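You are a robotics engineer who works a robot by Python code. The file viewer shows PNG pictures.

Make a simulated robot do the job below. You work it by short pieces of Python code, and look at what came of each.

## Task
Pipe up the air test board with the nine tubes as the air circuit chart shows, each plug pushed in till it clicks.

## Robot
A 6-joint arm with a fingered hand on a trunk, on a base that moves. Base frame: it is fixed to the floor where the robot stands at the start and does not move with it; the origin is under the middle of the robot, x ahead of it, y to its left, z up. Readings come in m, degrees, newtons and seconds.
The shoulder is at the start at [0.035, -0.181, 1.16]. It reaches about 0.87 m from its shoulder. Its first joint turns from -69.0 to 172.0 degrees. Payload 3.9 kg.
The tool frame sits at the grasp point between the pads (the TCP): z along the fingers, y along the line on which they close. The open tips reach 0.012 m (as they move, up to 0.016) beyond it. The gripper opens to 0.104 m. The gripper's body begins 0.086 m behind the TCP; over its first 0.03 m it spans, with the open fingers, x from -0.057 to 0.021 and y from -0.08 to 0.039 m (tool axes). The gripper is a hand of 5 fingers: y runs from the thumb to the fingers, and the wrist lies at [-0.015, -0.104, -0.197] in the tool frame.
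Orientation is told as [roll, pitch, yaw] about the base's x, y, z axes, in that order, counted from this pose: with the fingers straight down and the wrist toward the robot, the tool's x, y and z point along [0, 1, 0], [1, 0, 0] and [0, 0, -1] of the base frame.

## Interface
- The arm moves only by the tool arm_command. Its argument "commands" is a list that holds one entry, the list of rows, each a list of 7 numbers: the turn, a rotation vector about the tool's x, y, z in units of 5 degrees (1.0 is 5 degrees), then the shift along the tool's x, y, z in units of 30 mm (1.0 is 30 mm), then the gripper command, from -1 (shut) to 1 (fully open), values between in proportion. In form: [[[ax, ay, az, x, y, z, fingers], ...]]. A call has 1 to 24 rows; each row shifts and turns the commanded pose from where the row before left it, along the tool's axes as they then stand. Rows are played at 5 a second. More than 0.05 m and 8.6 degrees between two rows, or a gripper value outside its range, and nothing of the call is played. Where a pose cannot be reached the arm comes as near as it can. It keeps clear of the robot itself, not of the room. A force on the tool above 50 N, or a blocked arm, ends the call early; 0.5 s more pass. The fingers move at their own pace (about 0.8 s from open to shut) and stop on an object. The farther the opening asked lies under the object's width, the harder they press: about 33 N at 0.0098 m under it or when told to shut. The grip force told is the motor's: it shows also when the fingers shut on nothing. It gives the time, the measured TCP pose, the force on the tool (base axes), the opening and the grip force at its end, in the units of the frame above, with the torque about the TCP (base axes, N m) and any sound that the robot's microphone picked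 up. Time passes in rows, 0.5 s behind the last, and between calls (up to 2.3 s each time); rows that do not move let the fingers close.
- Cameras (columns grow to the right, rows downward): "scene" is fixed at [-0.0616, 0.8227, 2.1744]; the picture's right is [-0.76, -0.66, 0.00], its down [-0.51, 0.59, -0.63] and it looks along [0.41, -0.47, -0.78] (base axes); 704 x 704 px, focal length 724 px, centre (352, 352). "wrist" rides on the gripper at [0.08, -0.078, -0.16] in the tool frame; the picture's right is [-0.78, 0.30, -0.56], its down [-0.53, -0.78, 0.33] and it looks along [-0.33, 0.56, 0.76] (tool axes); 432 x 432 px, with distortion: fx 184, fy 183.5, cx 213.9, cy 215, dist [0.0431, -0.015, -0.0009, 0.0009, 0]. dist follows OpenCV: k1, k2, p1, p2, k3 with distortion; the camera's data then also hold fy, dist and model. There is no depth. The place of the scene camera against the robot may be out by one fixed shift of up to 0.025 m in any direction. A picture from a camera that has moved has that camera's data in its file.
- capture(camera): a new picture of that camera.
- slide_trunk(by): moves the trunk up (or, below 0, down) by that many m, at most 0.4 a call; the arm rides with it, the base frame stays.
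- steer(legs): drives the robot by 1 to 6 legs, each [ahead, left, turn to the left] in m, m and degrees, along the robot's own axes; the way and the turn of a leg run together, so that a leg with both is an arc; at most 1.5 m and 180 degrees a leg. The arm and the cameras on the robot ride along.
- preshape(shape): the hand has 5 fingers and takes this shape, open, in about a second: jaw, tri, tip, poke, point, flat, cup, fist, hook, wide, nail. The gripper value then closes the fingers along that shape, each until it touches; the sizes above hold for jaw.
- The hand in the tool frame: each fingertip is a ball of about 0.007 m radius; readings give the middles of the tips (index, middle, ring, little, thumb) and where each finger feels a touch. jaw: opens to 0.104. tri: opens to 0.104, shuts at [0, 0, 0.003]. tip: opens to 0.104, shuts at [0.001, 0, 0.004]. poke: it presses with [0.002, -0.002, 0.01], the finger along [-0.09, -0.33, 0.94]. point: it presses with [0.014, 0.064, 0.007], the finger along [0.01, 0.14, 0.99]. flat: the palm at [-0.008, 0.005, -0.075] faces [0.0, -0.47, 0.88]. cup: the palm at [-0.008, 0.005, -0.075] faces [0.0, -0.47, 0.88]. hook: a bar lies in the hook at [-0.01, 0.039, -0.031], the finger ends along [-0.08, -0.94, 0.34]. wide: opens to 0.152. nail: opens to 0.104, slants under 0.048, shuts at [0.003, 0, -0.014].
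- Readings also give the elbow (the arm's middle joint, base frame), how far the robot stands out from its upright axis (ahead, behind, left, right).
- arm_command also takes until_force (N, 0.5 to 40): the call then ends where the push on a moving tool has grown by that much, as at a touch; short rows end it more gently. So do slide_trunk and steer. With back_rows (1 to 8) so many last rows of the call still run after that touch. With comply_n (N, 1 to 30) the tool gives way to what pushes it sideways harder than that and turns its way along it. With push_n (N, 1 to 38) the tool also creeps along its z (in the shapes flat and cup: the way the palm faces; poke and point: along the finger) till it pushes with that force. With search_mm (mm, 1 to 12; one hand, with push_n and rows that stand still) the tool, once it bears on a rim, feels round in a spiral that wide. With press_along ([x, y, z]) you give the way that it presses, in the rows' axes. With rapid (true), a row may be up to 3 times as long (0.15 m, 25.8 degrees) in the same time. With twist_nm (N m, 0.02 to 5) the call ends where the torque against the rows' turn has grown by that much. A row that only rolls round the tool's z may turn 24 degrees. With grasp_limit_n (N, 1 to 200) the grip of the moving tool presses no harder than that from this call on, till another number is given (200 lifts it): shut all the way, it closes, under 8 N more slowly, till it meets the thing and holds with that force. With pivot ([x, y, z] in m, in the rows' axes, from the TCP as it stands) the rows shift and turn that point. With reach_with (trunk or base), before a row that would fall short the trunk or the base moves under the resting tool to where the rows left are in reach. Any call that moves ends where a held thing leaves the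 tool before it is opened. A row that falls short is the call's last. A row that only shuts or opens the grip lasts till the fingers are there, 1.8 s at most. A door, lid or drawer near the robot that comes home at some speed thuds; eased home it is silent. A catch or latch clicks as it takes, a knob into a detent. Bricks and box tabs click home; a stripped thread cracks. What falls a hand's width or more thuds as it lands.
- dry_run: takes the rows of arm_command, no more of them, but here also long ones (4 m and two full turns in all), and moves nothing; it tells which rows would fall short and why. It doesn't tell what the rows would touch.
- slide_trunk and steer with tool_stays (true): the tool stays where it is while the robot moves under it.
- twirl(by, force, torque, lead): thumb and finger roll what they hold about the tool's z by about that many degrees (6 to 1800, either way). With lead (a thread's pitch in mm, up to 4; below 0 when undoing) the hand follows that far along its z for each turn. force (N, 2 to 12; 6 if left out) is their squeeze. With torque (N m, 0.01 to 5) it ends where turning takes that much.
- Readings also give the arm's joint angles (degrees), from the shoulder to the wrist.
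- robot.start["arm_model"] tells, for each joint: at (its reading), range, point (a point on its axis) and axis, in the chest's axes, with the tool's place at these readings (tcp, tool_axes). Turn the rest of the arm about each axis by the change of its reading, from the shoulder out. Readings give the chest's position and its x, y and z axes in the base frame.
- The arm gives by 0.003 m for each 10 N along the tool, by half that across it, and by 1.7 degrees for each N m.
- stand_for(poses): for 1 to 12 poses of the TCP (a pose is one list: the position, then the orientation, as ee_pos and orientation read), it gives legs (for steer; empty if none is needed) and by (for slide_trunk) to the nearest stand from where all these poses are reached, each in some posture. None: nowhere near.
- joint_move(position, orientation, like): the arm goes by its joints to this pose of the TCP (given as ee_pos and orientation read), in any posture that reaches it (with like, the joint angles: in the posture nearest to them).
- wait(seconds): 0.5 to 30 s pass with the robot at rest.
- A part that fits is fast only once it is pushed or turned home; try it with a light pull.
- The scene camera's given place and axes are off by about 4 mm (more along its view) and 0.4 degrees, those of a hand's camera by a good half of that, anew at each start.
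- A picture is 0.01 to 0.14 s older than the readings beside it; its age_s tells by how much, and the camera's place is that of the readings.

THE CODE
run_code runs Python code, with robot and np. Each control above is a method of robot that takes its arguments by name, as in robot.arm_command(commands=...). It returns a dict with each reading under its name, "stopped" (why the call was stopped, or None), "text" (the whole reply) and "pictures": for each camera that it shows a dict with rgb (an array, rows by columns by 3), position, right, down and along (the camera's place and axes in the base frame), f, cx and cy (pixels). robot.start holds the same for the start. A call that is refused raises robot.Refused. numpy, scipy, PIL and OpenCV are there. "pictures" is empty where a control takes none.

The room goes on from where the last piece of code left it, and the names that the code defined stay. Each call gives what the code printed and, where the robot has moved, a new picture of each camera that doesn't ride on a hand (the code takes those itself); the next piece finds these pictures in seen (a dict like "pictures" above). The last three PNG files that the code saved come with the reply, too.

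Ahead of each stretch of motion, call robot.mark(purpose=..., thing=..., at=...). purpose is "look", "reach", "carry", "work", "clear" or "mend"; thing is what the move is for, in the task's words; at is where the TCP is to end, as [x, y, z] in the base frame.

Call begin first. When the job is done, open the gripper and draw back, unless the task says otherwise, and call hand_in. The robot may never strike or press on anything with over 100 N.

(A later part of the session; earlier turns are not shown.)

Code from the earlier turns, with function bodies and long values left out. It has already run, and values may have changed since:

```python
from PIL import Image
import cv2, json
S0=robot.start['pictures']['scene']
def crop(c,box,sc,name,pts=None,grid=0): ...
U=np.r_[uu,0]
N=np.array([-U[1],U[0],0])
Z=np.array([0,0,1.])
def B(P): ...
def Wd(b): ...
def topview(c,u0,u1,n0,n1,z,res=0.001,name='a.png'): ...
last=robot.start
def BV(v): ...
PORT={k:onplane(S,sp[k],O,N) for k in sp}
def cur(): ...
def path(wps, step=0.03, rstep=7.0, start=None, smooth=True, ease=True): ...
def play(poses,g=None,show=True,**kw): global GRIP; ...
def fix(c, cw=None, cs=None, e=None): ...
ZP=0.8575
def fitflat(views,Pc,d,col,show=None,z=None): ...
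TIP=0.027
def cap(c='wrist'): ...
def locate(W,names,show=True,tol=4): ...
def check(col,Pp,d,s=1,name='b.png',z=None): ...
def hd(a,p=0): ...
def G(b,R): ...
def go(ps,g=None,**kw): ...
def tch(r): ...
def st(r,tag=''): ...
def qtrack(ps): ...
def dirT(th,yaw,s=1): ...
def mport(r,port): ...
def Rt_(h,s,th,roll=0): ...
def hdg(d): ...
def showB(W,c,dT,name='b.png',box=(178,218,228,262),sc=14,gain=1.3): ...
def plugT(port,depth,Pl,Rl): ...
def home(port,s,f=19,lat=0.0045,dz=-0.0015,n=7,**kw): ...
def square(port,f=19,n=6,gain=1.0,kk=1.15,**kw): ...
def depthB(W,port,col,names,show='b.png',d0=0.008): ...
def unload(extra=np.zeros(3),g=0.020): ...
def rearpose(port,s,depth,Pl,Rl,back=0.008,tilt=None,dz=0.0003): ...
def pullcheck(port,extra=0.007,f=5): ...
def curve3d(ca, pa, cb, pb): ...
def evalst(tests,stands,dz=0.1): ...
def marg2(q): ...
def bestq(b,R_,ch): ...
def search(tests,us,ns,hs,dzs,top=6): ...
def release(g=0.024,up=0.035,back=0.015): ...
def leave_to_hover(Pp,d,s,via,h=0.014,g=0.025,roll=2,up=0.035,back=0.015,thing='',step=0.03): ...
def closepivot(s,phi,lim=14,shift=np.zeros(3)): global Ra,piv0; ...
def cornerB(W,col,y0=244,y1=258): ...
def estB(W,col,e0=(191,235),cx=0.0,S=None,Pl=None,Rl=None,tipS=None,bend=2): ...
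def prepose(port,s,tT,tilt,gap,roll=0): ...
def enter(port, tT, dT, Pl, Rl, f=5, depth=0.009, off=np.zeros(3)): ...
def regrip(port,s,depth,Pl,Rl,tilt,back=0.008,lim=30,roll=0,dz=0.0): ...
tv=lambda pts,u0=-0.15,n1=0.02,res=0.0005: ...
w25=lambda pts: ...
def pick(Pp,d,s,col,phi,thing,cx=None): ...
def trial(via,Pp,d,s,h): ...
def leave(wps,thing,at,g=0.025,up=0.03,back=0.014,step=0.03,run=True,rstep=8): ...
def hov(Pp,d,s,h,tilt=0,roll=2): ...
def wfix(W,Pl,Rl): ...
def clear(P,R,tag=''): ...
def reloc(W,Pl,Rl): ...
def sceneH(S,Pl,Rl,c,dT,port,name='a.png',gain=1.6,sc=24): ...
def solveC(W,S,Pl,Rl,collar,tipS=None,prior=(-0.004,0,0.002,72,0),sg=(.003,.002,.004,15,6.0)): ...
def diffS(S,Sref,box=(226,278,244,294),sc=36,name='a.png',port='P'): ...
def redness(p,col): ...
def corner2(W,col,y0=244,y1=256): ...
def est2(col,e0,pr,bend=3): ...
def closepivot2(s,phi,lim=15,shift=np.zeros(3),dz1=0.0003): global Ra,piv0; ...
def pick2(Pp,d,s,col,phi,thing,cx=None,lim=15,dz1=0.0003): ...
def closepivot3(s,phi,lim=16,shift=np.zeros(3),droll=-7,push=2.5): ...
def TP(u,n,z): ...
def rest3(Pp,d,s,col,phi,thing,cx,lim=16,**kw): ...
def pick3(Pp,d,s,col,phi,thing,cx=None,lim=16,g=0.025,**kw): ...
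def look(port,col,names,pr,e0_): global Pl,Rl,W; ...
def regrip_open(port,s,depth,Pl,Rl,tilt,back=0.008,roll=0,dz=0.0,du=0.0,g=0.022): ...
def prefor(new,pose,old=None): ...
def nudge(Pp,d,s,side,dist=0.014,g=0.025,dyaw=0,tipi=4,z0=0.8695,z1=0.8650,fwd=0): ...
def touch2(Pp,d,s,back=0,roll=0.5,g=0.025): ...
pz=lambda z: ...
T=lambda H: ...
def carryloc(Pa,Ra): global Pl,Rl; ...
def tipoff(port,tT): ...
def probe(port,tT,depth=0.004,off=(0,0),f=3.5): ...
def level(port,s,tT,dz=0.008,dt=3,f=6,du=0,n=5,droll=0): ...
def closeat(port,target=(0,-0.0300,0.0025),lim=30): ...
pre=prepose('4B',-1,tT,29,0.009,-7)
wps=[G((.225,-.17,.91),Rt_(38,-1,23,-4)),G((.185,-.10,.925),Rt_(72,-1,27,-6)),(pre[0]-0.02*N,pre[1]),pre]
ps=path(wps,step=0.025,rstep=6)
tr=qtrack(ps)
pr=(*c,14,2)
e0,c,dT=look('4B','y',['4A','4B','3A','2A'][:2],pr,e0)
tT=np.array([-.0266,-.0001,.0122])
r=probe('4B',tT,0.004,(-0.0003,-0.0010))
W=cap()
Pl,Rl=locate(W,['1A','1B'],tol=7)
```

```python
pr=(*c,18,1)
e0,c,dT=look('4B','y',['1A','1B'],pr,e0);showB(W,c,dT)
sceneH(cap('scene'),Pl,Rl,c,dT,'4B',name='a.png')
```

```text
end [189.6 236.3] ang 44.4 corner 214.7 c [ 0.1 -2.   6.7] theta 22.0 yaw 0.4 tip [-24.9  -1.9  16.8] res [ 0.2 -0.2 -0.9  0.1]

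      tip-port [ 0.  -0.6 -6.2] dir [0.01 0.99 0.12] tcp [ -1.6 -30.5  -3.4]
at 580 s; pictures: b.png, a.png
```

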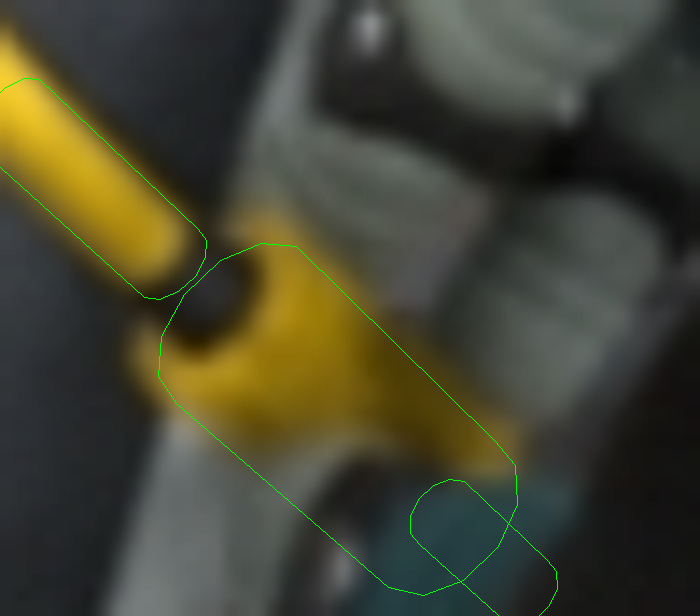

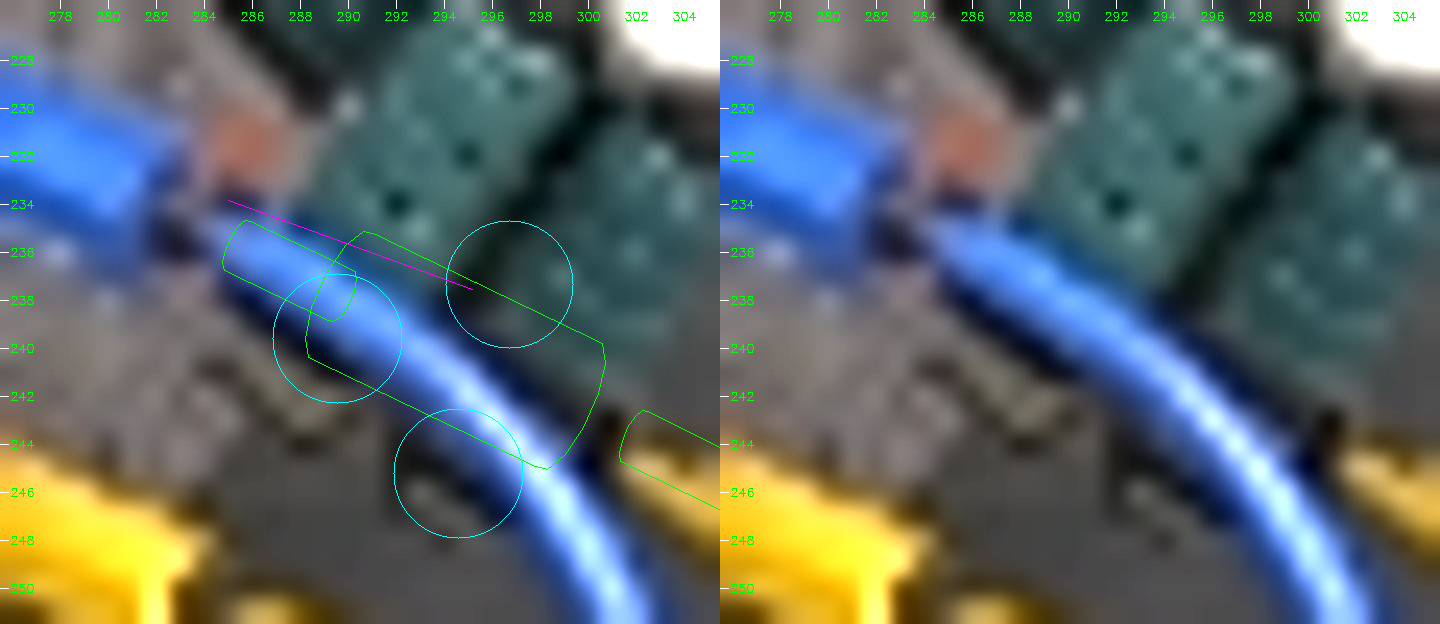

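```python
Pa,Ra=cur();up=0.0040*Z+0.0004*U
r=play([(Pa-0.001*N+0.3*up,Ra),(Pa-0.001*N+up,Ra),(Pa+0.001*N+up,Ra),(Pa+0.003*N+up,Ra),(Pa+0.005*N+up,Ra)],-1,until_force=4.5,show=False);st(r,'probe');mport(r,'4B');print(r.get('touch'))
pr=(*c,22,0)
e0,c,dT=look('4B','y',['1A','1B'],pr,e0);showB(W,c,dT)
```

```text
probe z 0.9285 w 5.4 ff 15.9 F [-0.1 -2.4 -0.9] stopped in row 5: the force on the tool changed by 
   tips [[9.7, 12.5, 5.2], [-9.1, 11.1, 3.8], [-0.5, -10.8, 2.7]] touch [[-0.6, -5.3, -2.0], [1.2, -3.9, 3.2], [0.2, 4.1, 1.5]]
   tcp-port [  0.  -29.7   0.7] M_port [ 0.06  0.01 -0.03] o [-29.1, -7.1, 103.9] t 581.4 heard None
[[0.0091, 0.0072, 0.0032], [-0.0079, 0.0072, 0.007], None, None, [-0.0003, -0.0067, 0.0042]]
   end [189.8 236.3] ang 44.3 corner 214.7 c [ 0.  -2.2  6.8] theta 22.5 yaw -0.1 tip [-24.9  -2.3  17.2] res [ 0.1 -0.1 -0.6 -0.1]

      tip-port [ 1.2 -0.2 -3.7] dir [0.01 0.99 0.11] tcp [ -0.6 -30.3  -0.5]
at 581 s; pictures: scene, b.png
```

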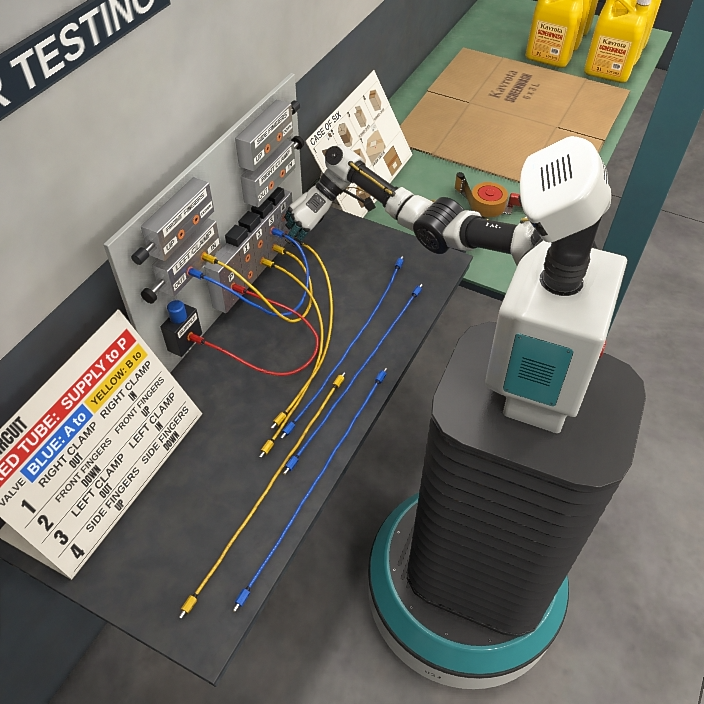

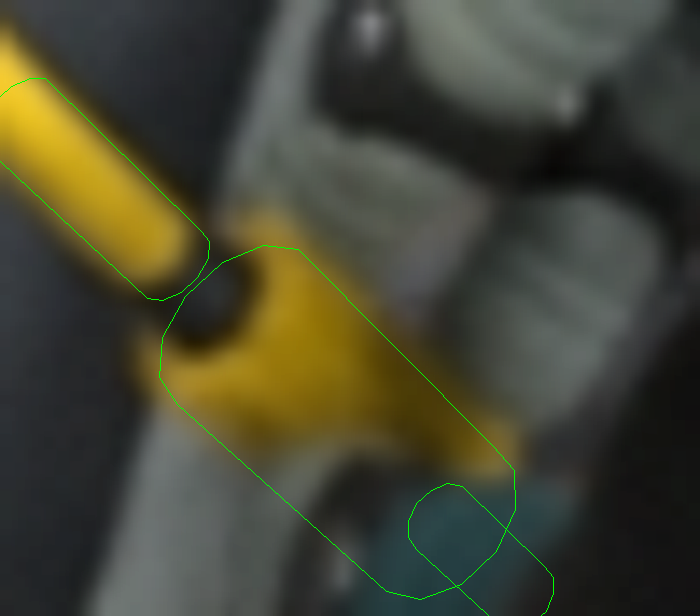

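```python
def slide(port,du,dz,f=2.5,n=4):
    Pa,Ra=cur();ps=[(Pa+(U*du+Z*dz)*min(1,i/(n-1)),Ra) for i in range(1,n+1)]
    r=play(ps,-1,push_n=f,press_along=(Ra.T@N).tolist(),show=False);st(r,'slide');mport(r,port)
    if r.get('touch') and (r['touch'][2] or r['touch'][3]): print('   KNUCKLE',r['touch'][2:4])
    return r
r=slide('4B',-0.0008,0.0035,2.5)
pr=(0,-0.001,0.0068,24,1)
e0,c,dT=look('4B','y',['1A','1B'],pr,e0);showB(W,c,dT)
```

```text
slide z 0.9331 w 6.1 ff 16.1 F [-0.   0.3 -0.7]  
   tips [[8.7, 12.4, 5.2], [-9.1, 11.1, 3.8], [-1.3, -12.1, 2.9]] touch [[-0.6, -5.6, -1.4], [0.6, -4.5, 3.1], [1.1, 5.4, 1.5]]
   tcp-port [ -0.7 -29.7   5.3] M_port [ 0.    0.06 -0.  ] o [-29.0, -7.0, 104.0] t 582.6 heard None
   end [190.2 236.3] ang 45.4 corner 213.9 c [ 0.3 -1.5  7.4] theta 25.7 yaw 1.4 tip [-24.   -0.8  19.1] res [ 0.2 -0.3 -0.8  0.1]

      tip-port [-1.1  0.3  0. ] dir [-0.02  1.    0.06] tcp [ -1.2 -30.    5.1]
at 583 s; pictures: scene, b.png
```

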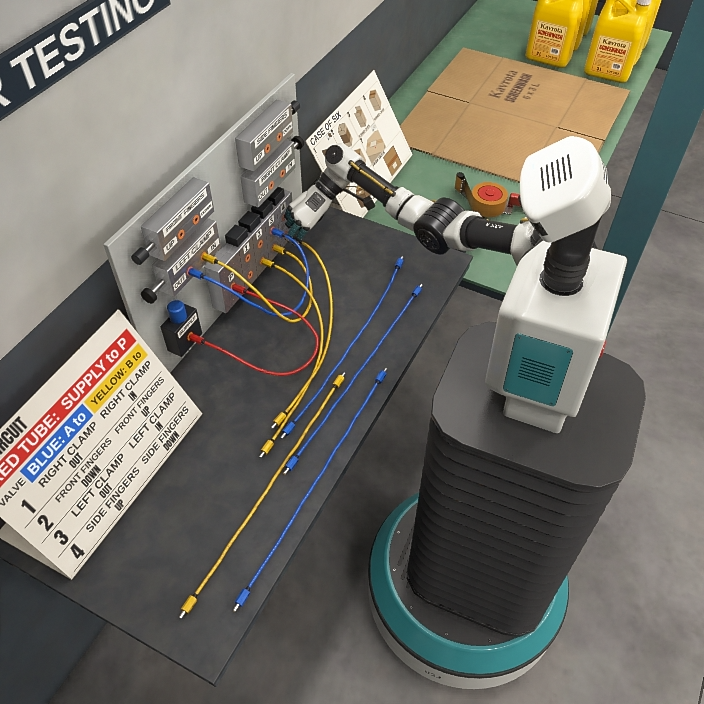

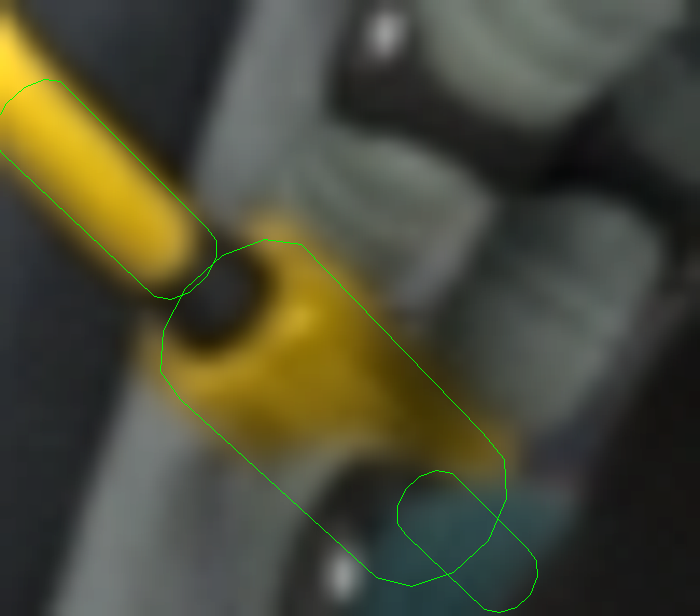

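```python
Pa,Ra=cur()
r=play([(Pa+x*N+0.0003*U,Ra) for x in (0.0015,0.003,0.0045)],-1,until_force=5,show=False);st(r,'probe');mport(r,'4B');print(r.get('touch'))
e0,c,dT=look('4B','y',['1A','1B'],pr,e0);showB(W,c,dT)
```

```text
probe z 0.9318 w 6.9 ff 15.7 F [-0.3 -4.2  0.8]  
   tips [[7.5, 12.0, 5.5], [-8.7, 9.8, 3.0], [-0.2, -12.6, 2.9]] touch [[0.5, -3.8, -2.0], [0.4, -3.4, 4.6], [-0.3, 5.2, 1.3]]
   tcp-port [ -1.5 -25.4   4. ] M_port [-0.    0.01  0.01] o [-28.9, -7.2, 104.0] t 583.7 heard None
[[0.008, 0.0082, 0.0035], [-0.0083, 0.0064, 0.0076], None, None, [-0.0005, -0.0074, 0.0042]]
   end [189.4 235.6] ang 46.9 corner 215.2 c [ 0.  -1.3  7. ] theta 20.6 yaw -0.4 tip [-25.3  -1.5  16.5] res [ 0.4 -0.2 -1.7 -0.4]

      tip-port [-0.7  3.3  1.4] dir [0.02 0.99 0.14] tcp [ -1.8 -26.8   3.8]
at 584 s; pictures: scene, b.png
```

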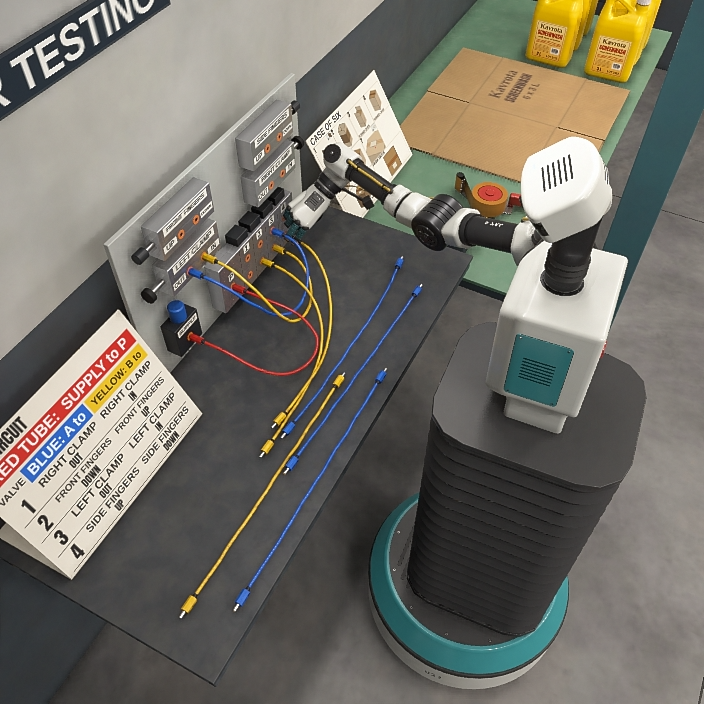

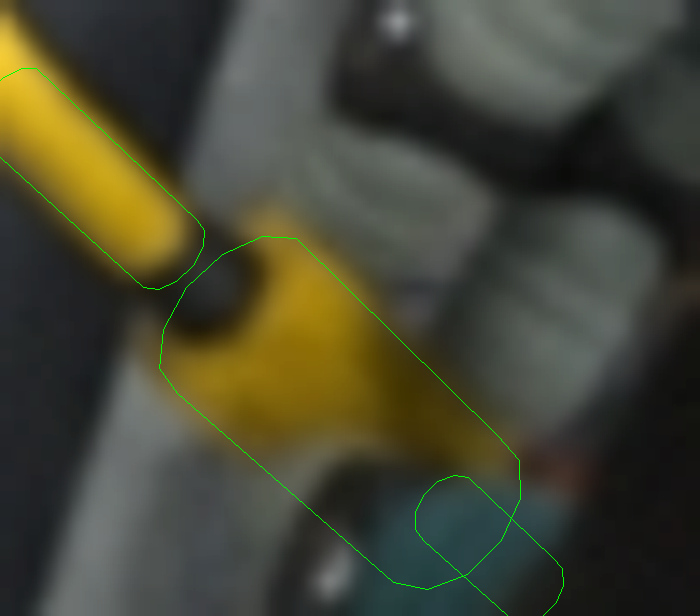

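```python
r=level('4B',-1,None,0.0018,5,9,du=0.0014,n=6)
W=cap();Pl,Rl=depthB(W,'4B','y',['1A','1B']);print(BV(Pl-PORT['4B'])*1000)
```

```text
level z 0.9333 w 6.3 ff 15.8 F [-0.1 -8.3 -0.7]  
   tips [[8.8, 12.0, 4.7], [-8.2, 9.9, 4.3], [0.8, -11.7, 2.9]] touch [[-1.1, -4.6, -1.7], [0.1, -4.3, 2.4], [0.3, 4.6, 1.6]]
   tcp-port [ -0.3 -26.4   5.5] M_port [ 0.03  0.01 -0.05] o [-33.4, -6.8, 104.3] t 585.5 heard None

collar end [189.9 235.6] ang 50.2 pred ang 53.9 [(4.0, [195.1, 234.9]), (7.0, [196.3, 236.6]), (10.0, [197.6, 238.3]), (13.0, [198.7, 239.9])]
[ -0.3486 -26.3204   4.1284]
at 586 s; pictures: scene, b.png
```

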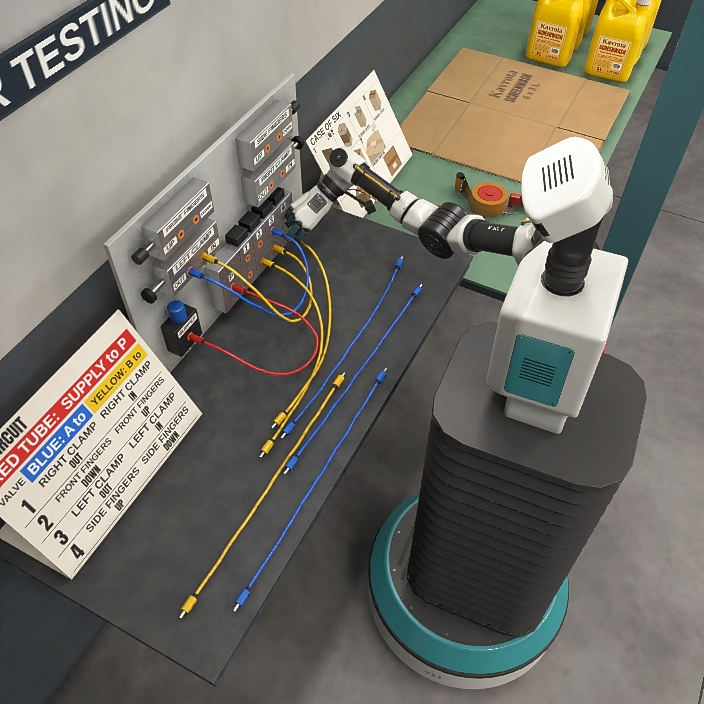

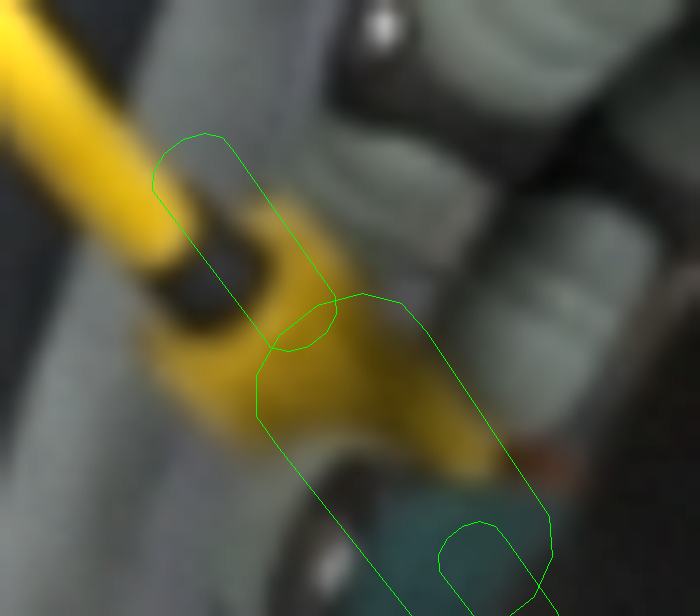

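```python
r=level('4B',-1,None,0.0035,1,10,du=0.0,n=6)
W=cap();Pl,Rl=depthB(W,'4B','y',['1A','1B']);print(BV(Pl-PORT['4B'])*1000)
```

```text
level z 0.9348 w 6.1 ff 15.7 F [ 1.7 -5.9 -1.4]  
   tips [[9.7, 12.8, 4.2], [-9.4, 11.8, 4.6], [0.3, -10.9, 2.2]] touch [[-0.3, -3.9, -0.4], [1.8, -4.2, 5.4], [1.6, 3.7, 1.8]]
   tcp-port [  1.2 -21.7   7. ] M_port [ 0.03 -0.03 -0.03] o [-34.6, -7.1, 104.5] t 587.1 heard None

collar end [191.8 235.2] ang 53.2 pred ang 55.1 [(4.0, [192.0, 231.5]), (7.0, [193.2, 233.3]), (10.0, [194.5, 235.0]), (13.0, [195.6, 236.7])]
[  0.9642 -22.4956   6.4976]
at 587 s; pictures: scene, b.png
```

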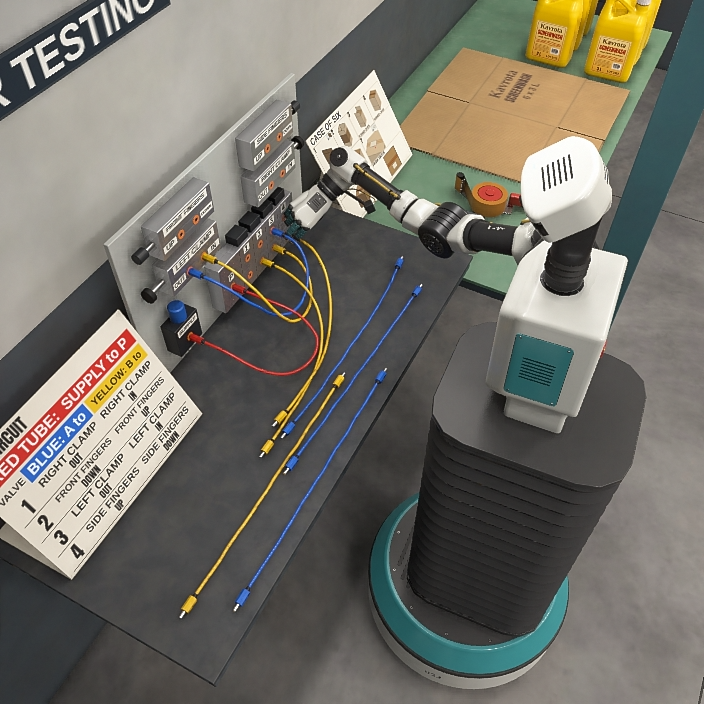

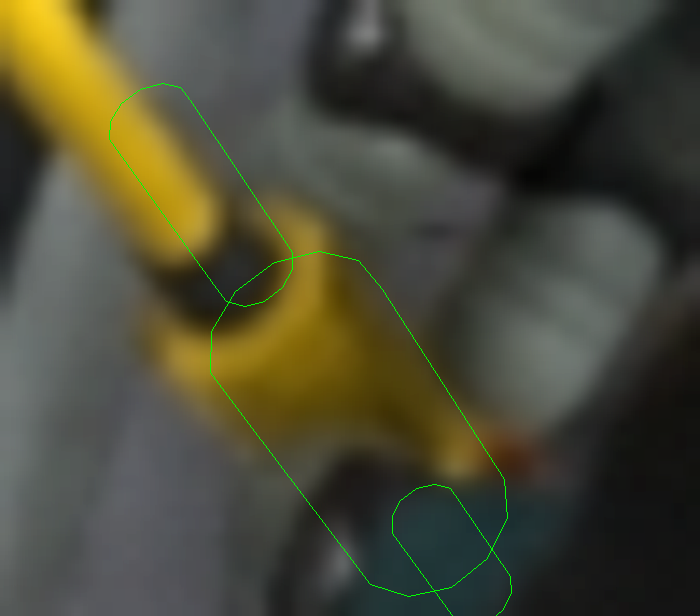

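```python
r=regrip_open('4B',-1,0.007,Pl,Rl,38,back=0.0062,roll=-6)
W=cap();Pl,Rl=depthB(W,'4B','y',['1A','1B']);print(BV(Pl-PORT['4B'])*1000)
```

```text
regrip z 0.9329 w 23.8 ff 0.0 F [-0.2 -0.3  0.8]  
   tips [[8.8, 18.0, 4.1], [-9.4, 17.3, 4.4], [0.0, -18.4, 2.9]] touch [None, None, None]
   tcp-port [ -0.2 -29.4   5.1] M_port [-0.   -0.01 -0.02] o [-38.2, -5.7, 104.0] t 588.9 heard None

collar end [197.7 238. ] ang 57.2 pred ang 58.9 [(4.0, [197.3, 236.8]), (7.0, [198.3, 238.5]), (10.0, [199.2, 240.1]), (13.0, [200.2, 241.6])]
[ -0.3732 -29.7879   4.4284]
at 589 s; pictures: scene, b.png
```

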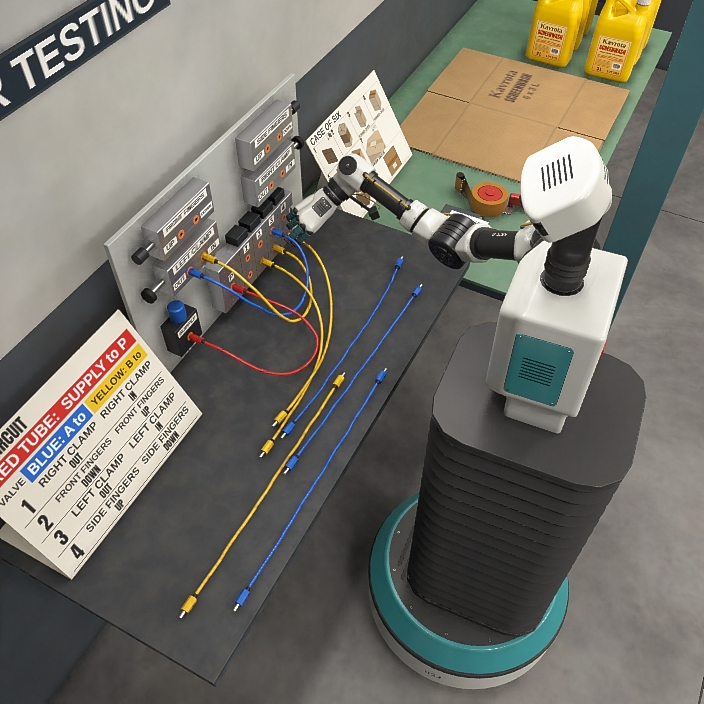

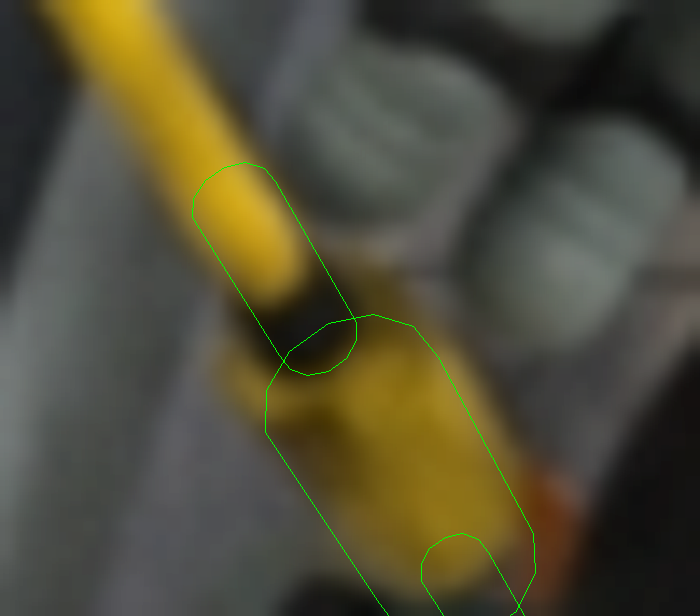

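```python
def press(port,s,lat=0.0045,dz=0.0):
    r=home(port,s,f=24,lat=lat,dz=dz,n=8)
    if r.get('heard')!='snap' and not r['stopped'] and BV(cur()[0]-PORT[port])[1]<-0.021: r=square(port,f=25,n=7)
    return r
r=closeat('4B',(0.0,-0.0305,0.0025))
r=press('4B',-1)
W=cap();Pl,Rl=depthB(W,'4B','y',['1A','1B']);print(BV(Pl-PORT['4B'])*1000)
```

```text
close z 0.9316 w 12.5 ff 29.2 F [-1.8 -0.4  0. ]  
   tips [[8.5, 10.9, 3.1], [-9.1, 10.9, 3.0], [0.4, -11.6, 1.2]] touch [[-0.7, -3.4, 0.5], [-0.5, -3.7, 3.6], [-1.1, 3.6, 1.9]]
   tcp-port [  1.3 -29.7   3.8] M_port [ 0.02 -0.01 -0.01] o [-38.2, -5.8, 104.1] t 590.2 heard None
home z 0.9337 w 8.9 ff 30.0 F [ -4.1 -14.9   5.8]  snap
   tips [[12.9, 12.8, 4.1], [-6.2, 12.8, 4.0], [2.6, -8.6, 1.0]] touch [[-1.4, -3.3, -0.5], [1.3, -4.0, 2.6], [1.1, 3.8, 1.4]]
   tcp-port [  3.3 -17.5   5.9] M_port [-0.02 -0.04  0.01] o [-38.0, -6.2, 104.1] t 592.4 heard snap

collar end [196.2 234.5] ang 58.9 pred ang 59.0 [(4.0, [192.7, 227.4]), (7.0, [193.7, 229.2]), (10.0, [194.8, 231.0]), (13.0, [195.8, 232.7])]
[  2.7636 -18.2888   5.838 ]
at 592 s; pictures: scene, b.png
```

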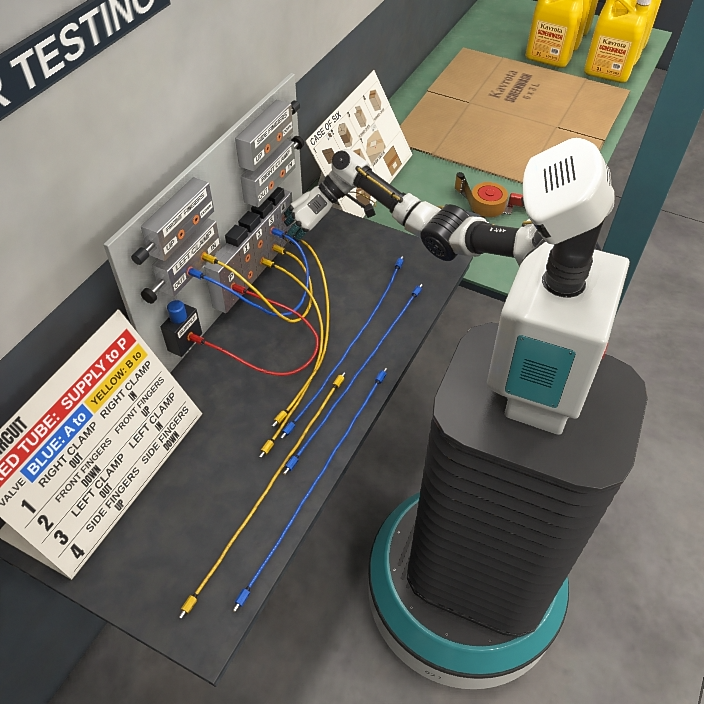

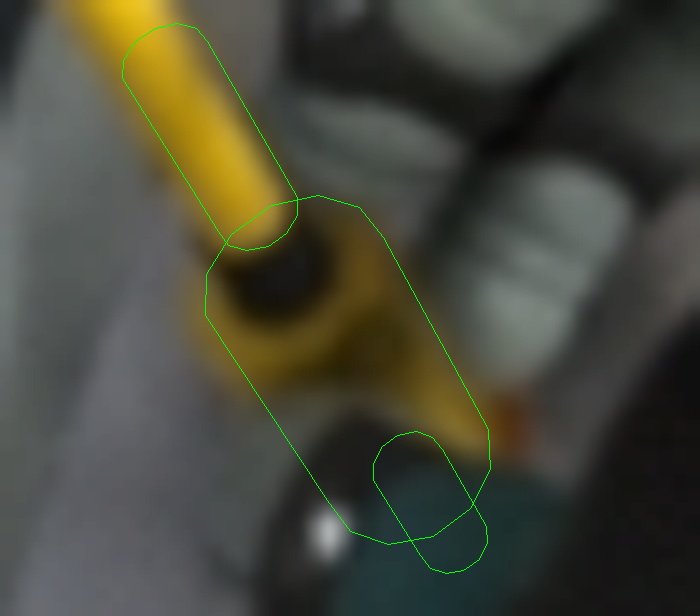

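```python
r=pullcheck('4B',extra=0.008)
S=cap('scene');topview(fix(S),-0.8,0.36,-0.45,0.05,ZP,0.001,'a.png')
Pp,d=fitflat([S],Wd([.279,-.273,ZP]),hd(8),'b',show='b.png');print(B(Pp),hdg(d))
```

```text
pull z 0.9336 w 4.9 ff 30.1 F [ 0.1  2.5 -3.1]  
   tips [[12.1, 8.9, 3.9], [-11.4, 13.0, 4.6], [-3.2, -7.1, 0.7]] touch [[-3.3, -0.9, 0.1], [1.3, -3.4, 2.3], [0.1, 4.2, 1.3]]
   tcp-port [  3.1 -25.6   5.8] M_port [0.1  0.02 0.1 ] o [-38.2, -5.9, 104.0] t 593.7 heard None
[ 0.2713 -0.2738  0.8575] 10.34032024348619
at 594 s; pictures: scene, a.png, b.png
```

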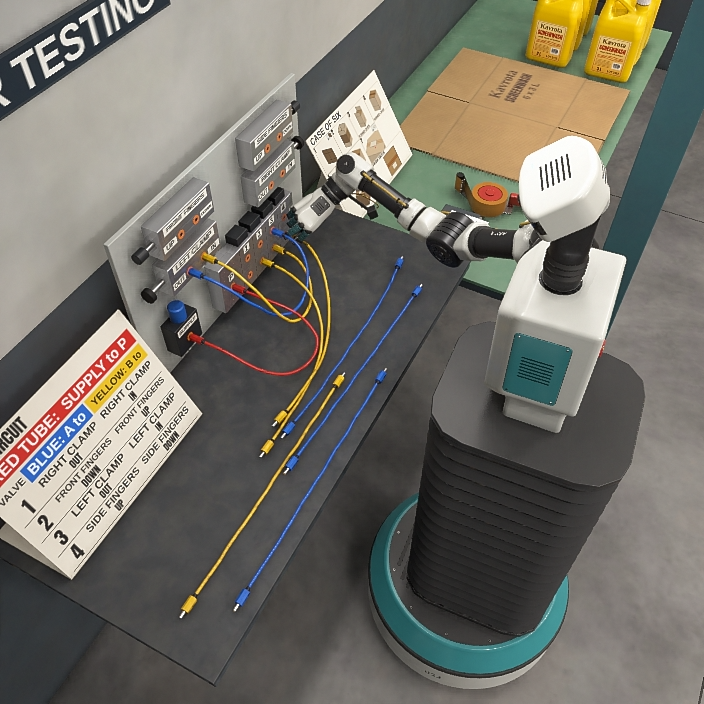

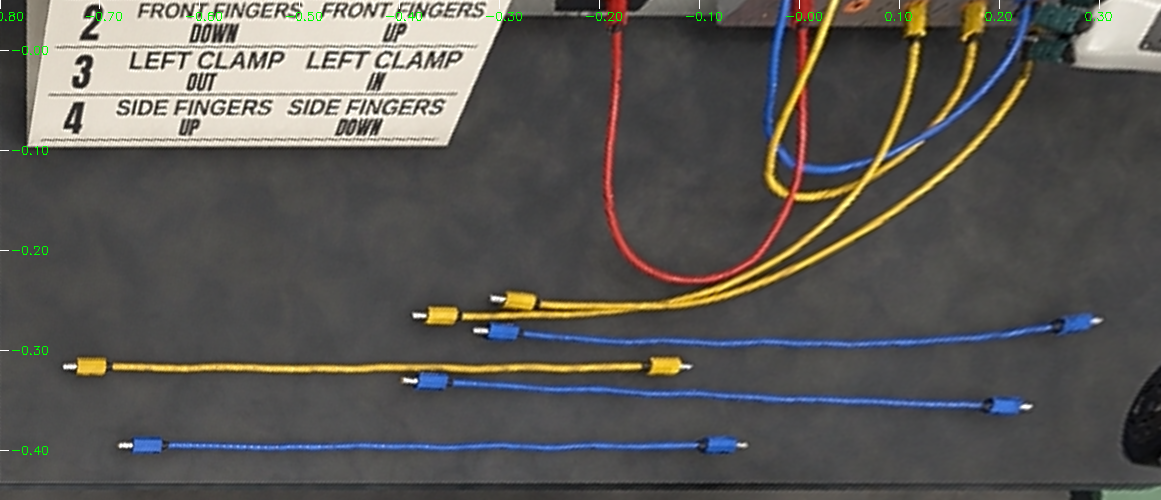

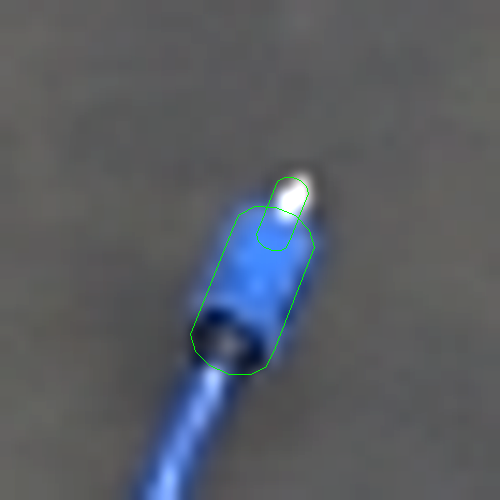

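```python
W=cap();Pl,Rl=depthB(W,'4B','y',['1A','1B']);print(BV(Pl-PORT['4B'])*1000)
```

```text
collar end [203.8 236.9] ang 69.1 pred ang 59.5 [(4.0, [196.8, 232.6]), (7.0, [197.8, 234.3]), (10.0, [198.8, 236.0]), (13.0, [199.8, 237.6])]
[  2.1712 -26.1769   4.3149]
at 594 s; pictures: b.png
```

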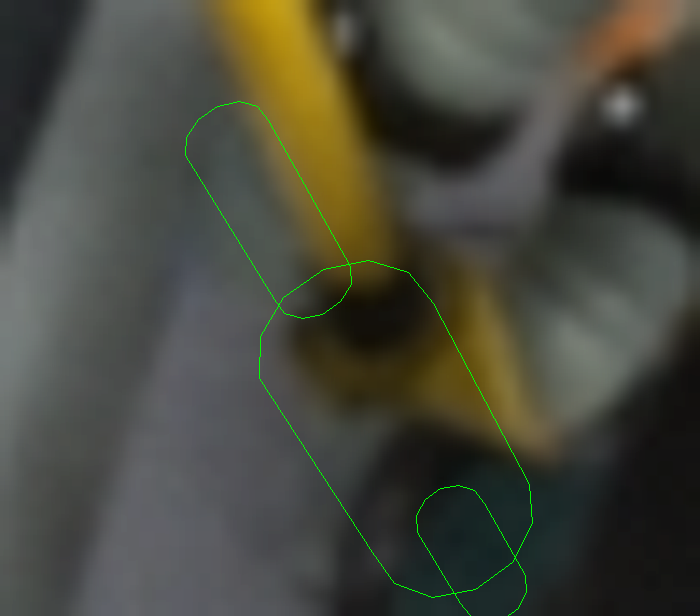

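```python
Pp=Wd([.274,-.2735,ZP]);d=hd(9)
wps=[G((.2,-.11,.975),Rt_(65,-1,28,-4)),G((.25,-.21,.95),Rt_(30,-1,12)),hov(Pp,d,-1,0.055,2),hov(Pp,d,-1,0.016,0)]
r=leave(wps,'blue tube, right plug',Pp)
W,P_,d_=check('b',Pp,d,-1,'a.png');print(B(P_),hdg(d_))
S=cap('scene');Image.fromarray(crop(fix(S),(215,190,335,290),8,None).astype(np.uint8)).save('b.png')
```

```text
17 rows; margins [32, 33, 35, 35, 37, 38, 38, 39, 38, 35, 32, 30, 27, 20, 12, 18, 22] q2 min 25 err 0.1
t 598.2 B [ 0.2718 -0.2735  0.8743] o [0.3, 1.7, 22.8] F(u,n,z) [0.1 0.5 0.3] w 0.0257 ff 0.0 q [-14  60 114  45 -54  20] | stop: None {"joints allow a turn about the tool's z of": [110.0, -90.0]}
   plug vs pinch: fwd 0.0009 y -0.0001 up -0.0144 yaw -1.3
[ 0.2728 -0.2742  0.8575] 7.867833480577533
at 598 s; pictures: scene, a.png, b.png
```

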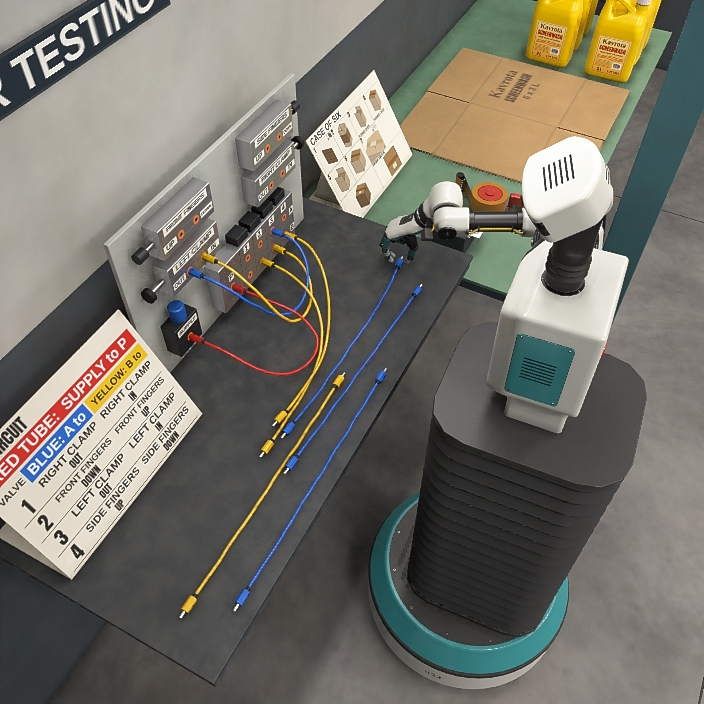

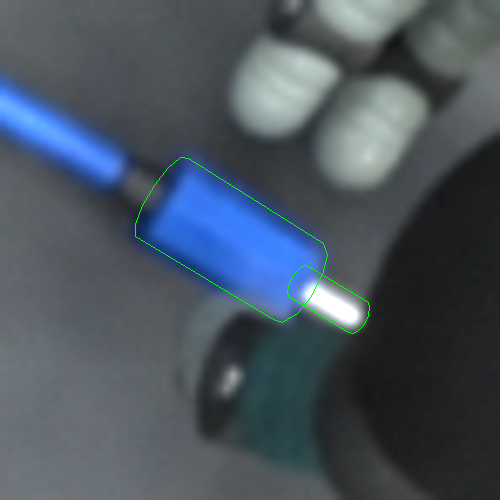

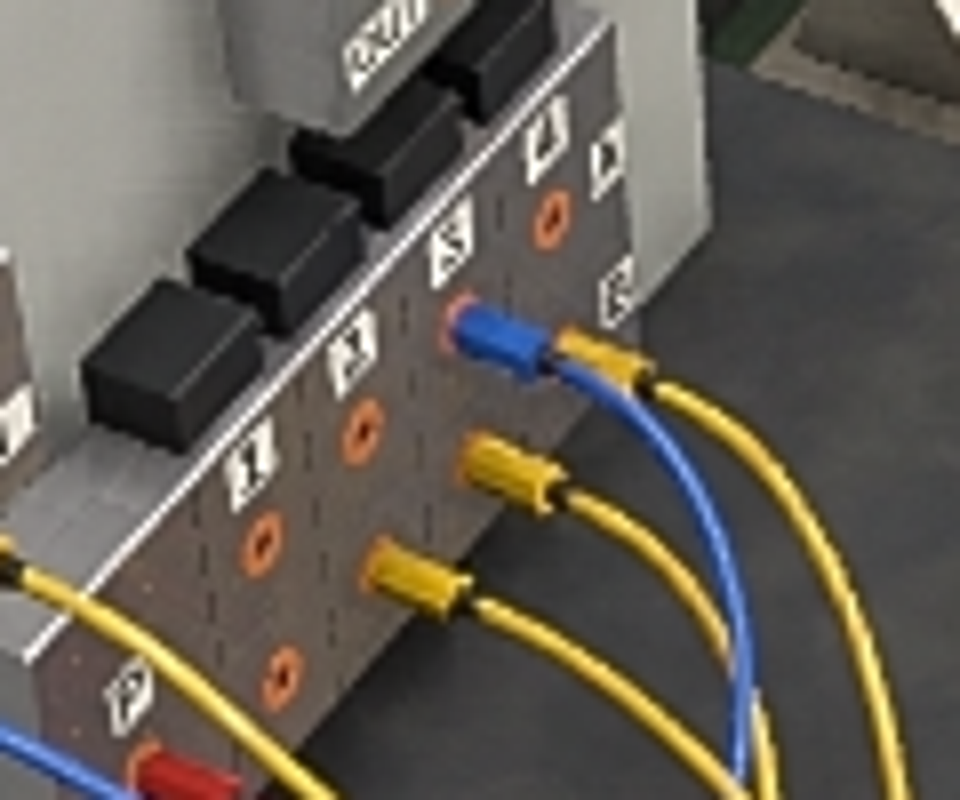

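```python
Pp,d=P_,hd(8.5)
Ws=pick3(Pp,d,-1,'b',20,'blue tube, right plug',lim=16,g=0.025)
pr=(.0003,-.0005,.005,12,0)
W,e0,c,dT=est2('b',(188.5,237),pr,bend=1);showB(W,c,dT,'a.png')
```

```text
touch z 0.8618 w 25.6 ff 0.1 F [-0.5  0.5  0.9] stopped in row 3: the force on the tool changed by 
   tips [[8.6, 18.5, 3.8], [-8.4, 19.2, 4.6], [-0.1, -21.2, 3.3]] touch [[3.3, 1.1, 8.6], None, None]
   in hand c [ 0.2 -4.2  5.6] theta 0.1 yaw -2.1 world pitch 0.0
close z 0.8615 w 11.6 ff 4.9 F [-0.3 -0.2  0.9]  
   tips [[8.6, 12.0, 4.3], [-9.2, 12.4, 4.0], [-1.2, -14.0, 2.5]] touch [[-0.9, -4.4, 0.6], [-0.4, -6.1, 1.3], [1.9, 3.5, 2.2]]
pivot z 0.8650 w 9.5 ff 5.2 F [-0.1  0.6 -1.8] stopped in row 2: the arm was blocked (forearm on  
   tips [[9.4, 10.9, 4.0], [-8.0, 12.0, 4.9], [0.0, -15.4, 3.5]] touch [[-0.1, -4.6, 0.6], [-0.1, -6.2, -1.0], [-0.2, 6.3, -0.9]]
   o [-1.8, 0.0, 21.9]
firm z 0.8717 w 9.0 ff 16.1 F [ 0.8 -1.4  0.7]  
   tips [[9.4, 10.9, 4.0], [-8.6, 10.1, 4.1], [0.0, -14.1, 3.5]] touch [[0.2, -4.9, 0.1], [-0.2, -4.3, 0.3], [-0.3, 5.1, 0.6]]
   end [185.7 236.8] ang 30.1 corner 217.6 c [ 0.1 -1.1  5.5] theta 3.2 yaw 2.1 tip [-26.8  -0.1   7.1] res [ 0.1 -0.4 -0.3  0.1]
at 603 s; hardest press of base, trunk or arm so far: 48 N; pictures: scene, b.png, a.png
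```

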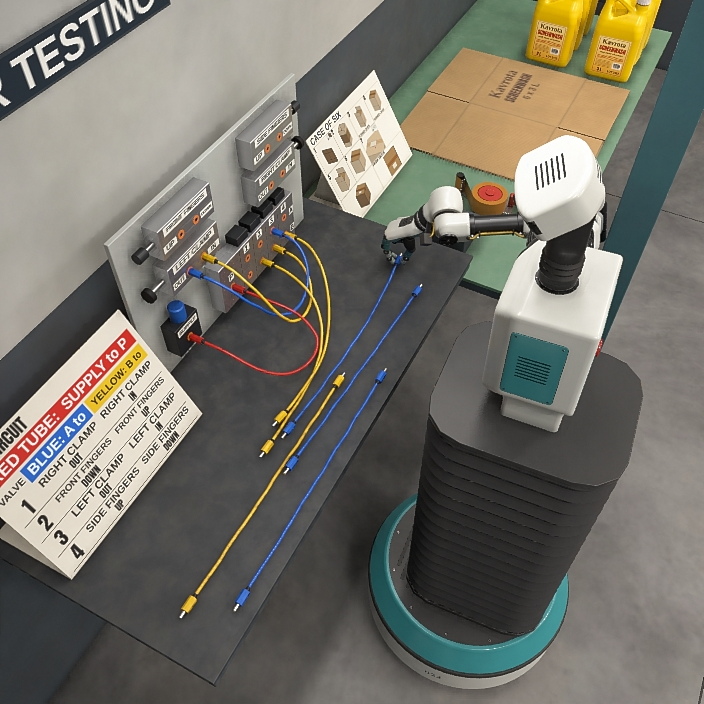

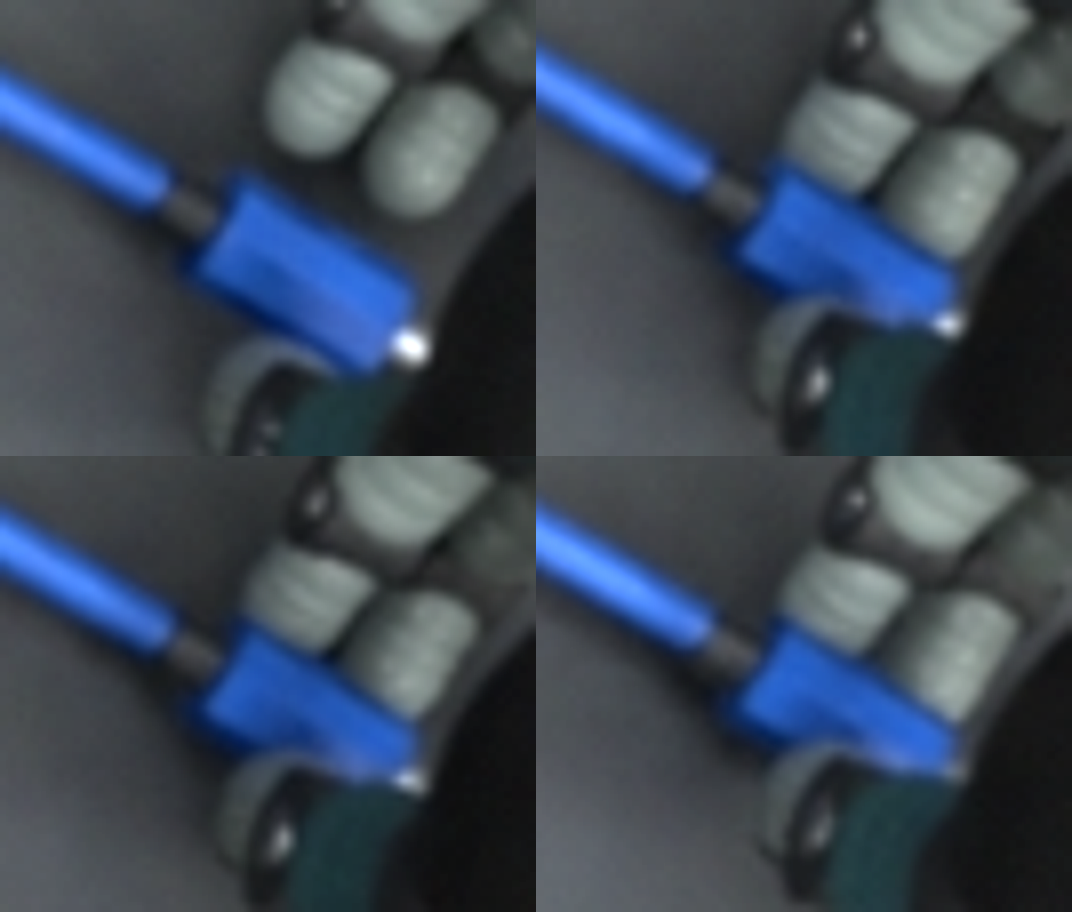

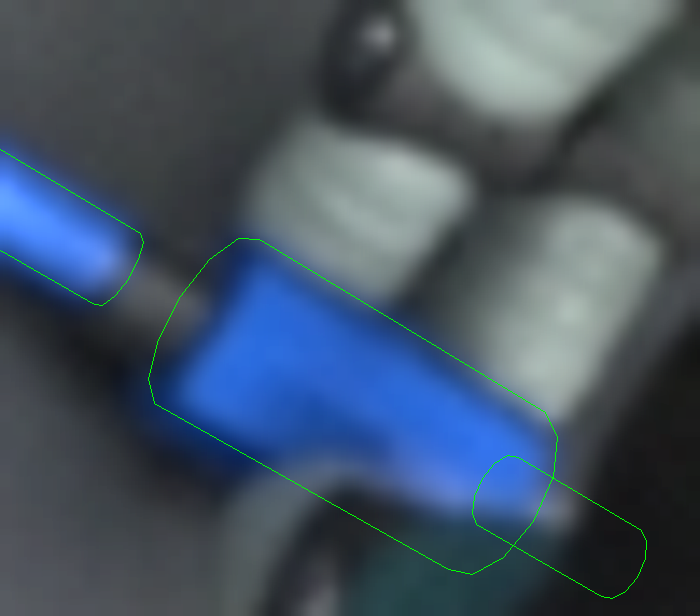

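```python
print(last['text'][:1500])
el=np.array(last['elbow']) if 'elbow' in last else None;print([k for k in last]);print(B(el))
S2=cap('scene')
a=crop(fix(S2),(380,130,640,340),4,None).astype(np.uint8);b=crop(fix(robot.start['pictures']['scene']) if 'scene' in robot.start['pictures'] else S0,(380,130,640,340),4,None).astype(np.uint8)
Image.fromarray(a).save('a.png');Image.fromarray(b).save('b.png')
```

```text
clock: 602.5
ee_pos: [0.7587, -0.2996, 0.8717]
orientation: [-1.6, -0.2, 22.0]
wrist_force: [-1.2, -1.1, 0.7]
moment: [0.01, 0.03, -0.02]
grip_width: 0.009
finger_force: 16.1
shape: tri
fingertips: [[0.0094, 0.0109, 0.004], [-0.0086, 0.0101, 0.0041], [-0.0245, -0.0042, -0.065], [-0.0368, -0.005, -0.0705], [0.0, -0.0141, 0.0035]]
touch: [[0.0096, 0.006, 0.0041], [-0.0088, 0.0058, 0.0044], -, -, [-0.0003, -0.009, 0.0041]]
joint angles: [-17.3, 60.6, 0.0, 115.5, 40.1, -50.3, 23.8]
elbow: [0.3705, -0.478, 1.1016]
joints allow a turn about the tool's z of: [110.0, -90.0]
the forearm leant on something, up to 51 N
trunk travel left (down, up): [-0.367, 0.091]
robot x, y, heading: [0.2325, -0.0291, 18.0]
stands out: [0.467, 0.299, 0.284, 0.55]
chest position: [0.2211, -0.0357, 1.2629]
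chest axes: [[0.9515, 0.306, -0.0303], [-0.3061, 0.952, 0.0028], [0.0297, 0.0066, 0.9995]]
hardest press of base, trunk or arm so far: 48 N
stops so far: 1
['stopped', 'text', 'clock', 'ee_pos', 'orientation', 'wrist_force', 'moment', 'grip_width', 'finger_force', 'shape', 'fingertips', 'touch', 'joint angles', 'elbow', "joints allow a turn about the tool's z of", 'the forearm leant on something, up to 51 N', 'trunk travel left (down, up)', 'robot x, y, heading', 'stands out', 'chest position', 'chest axes', 'hardest press of base, trunk or arm so far', 'stops so far', 'pictures']
[ 0.3536 -0.6881  1.1016]
at 603 s; hardest press of base, trunk or arm so far: 48 N; pictures: a.png, b.png
```

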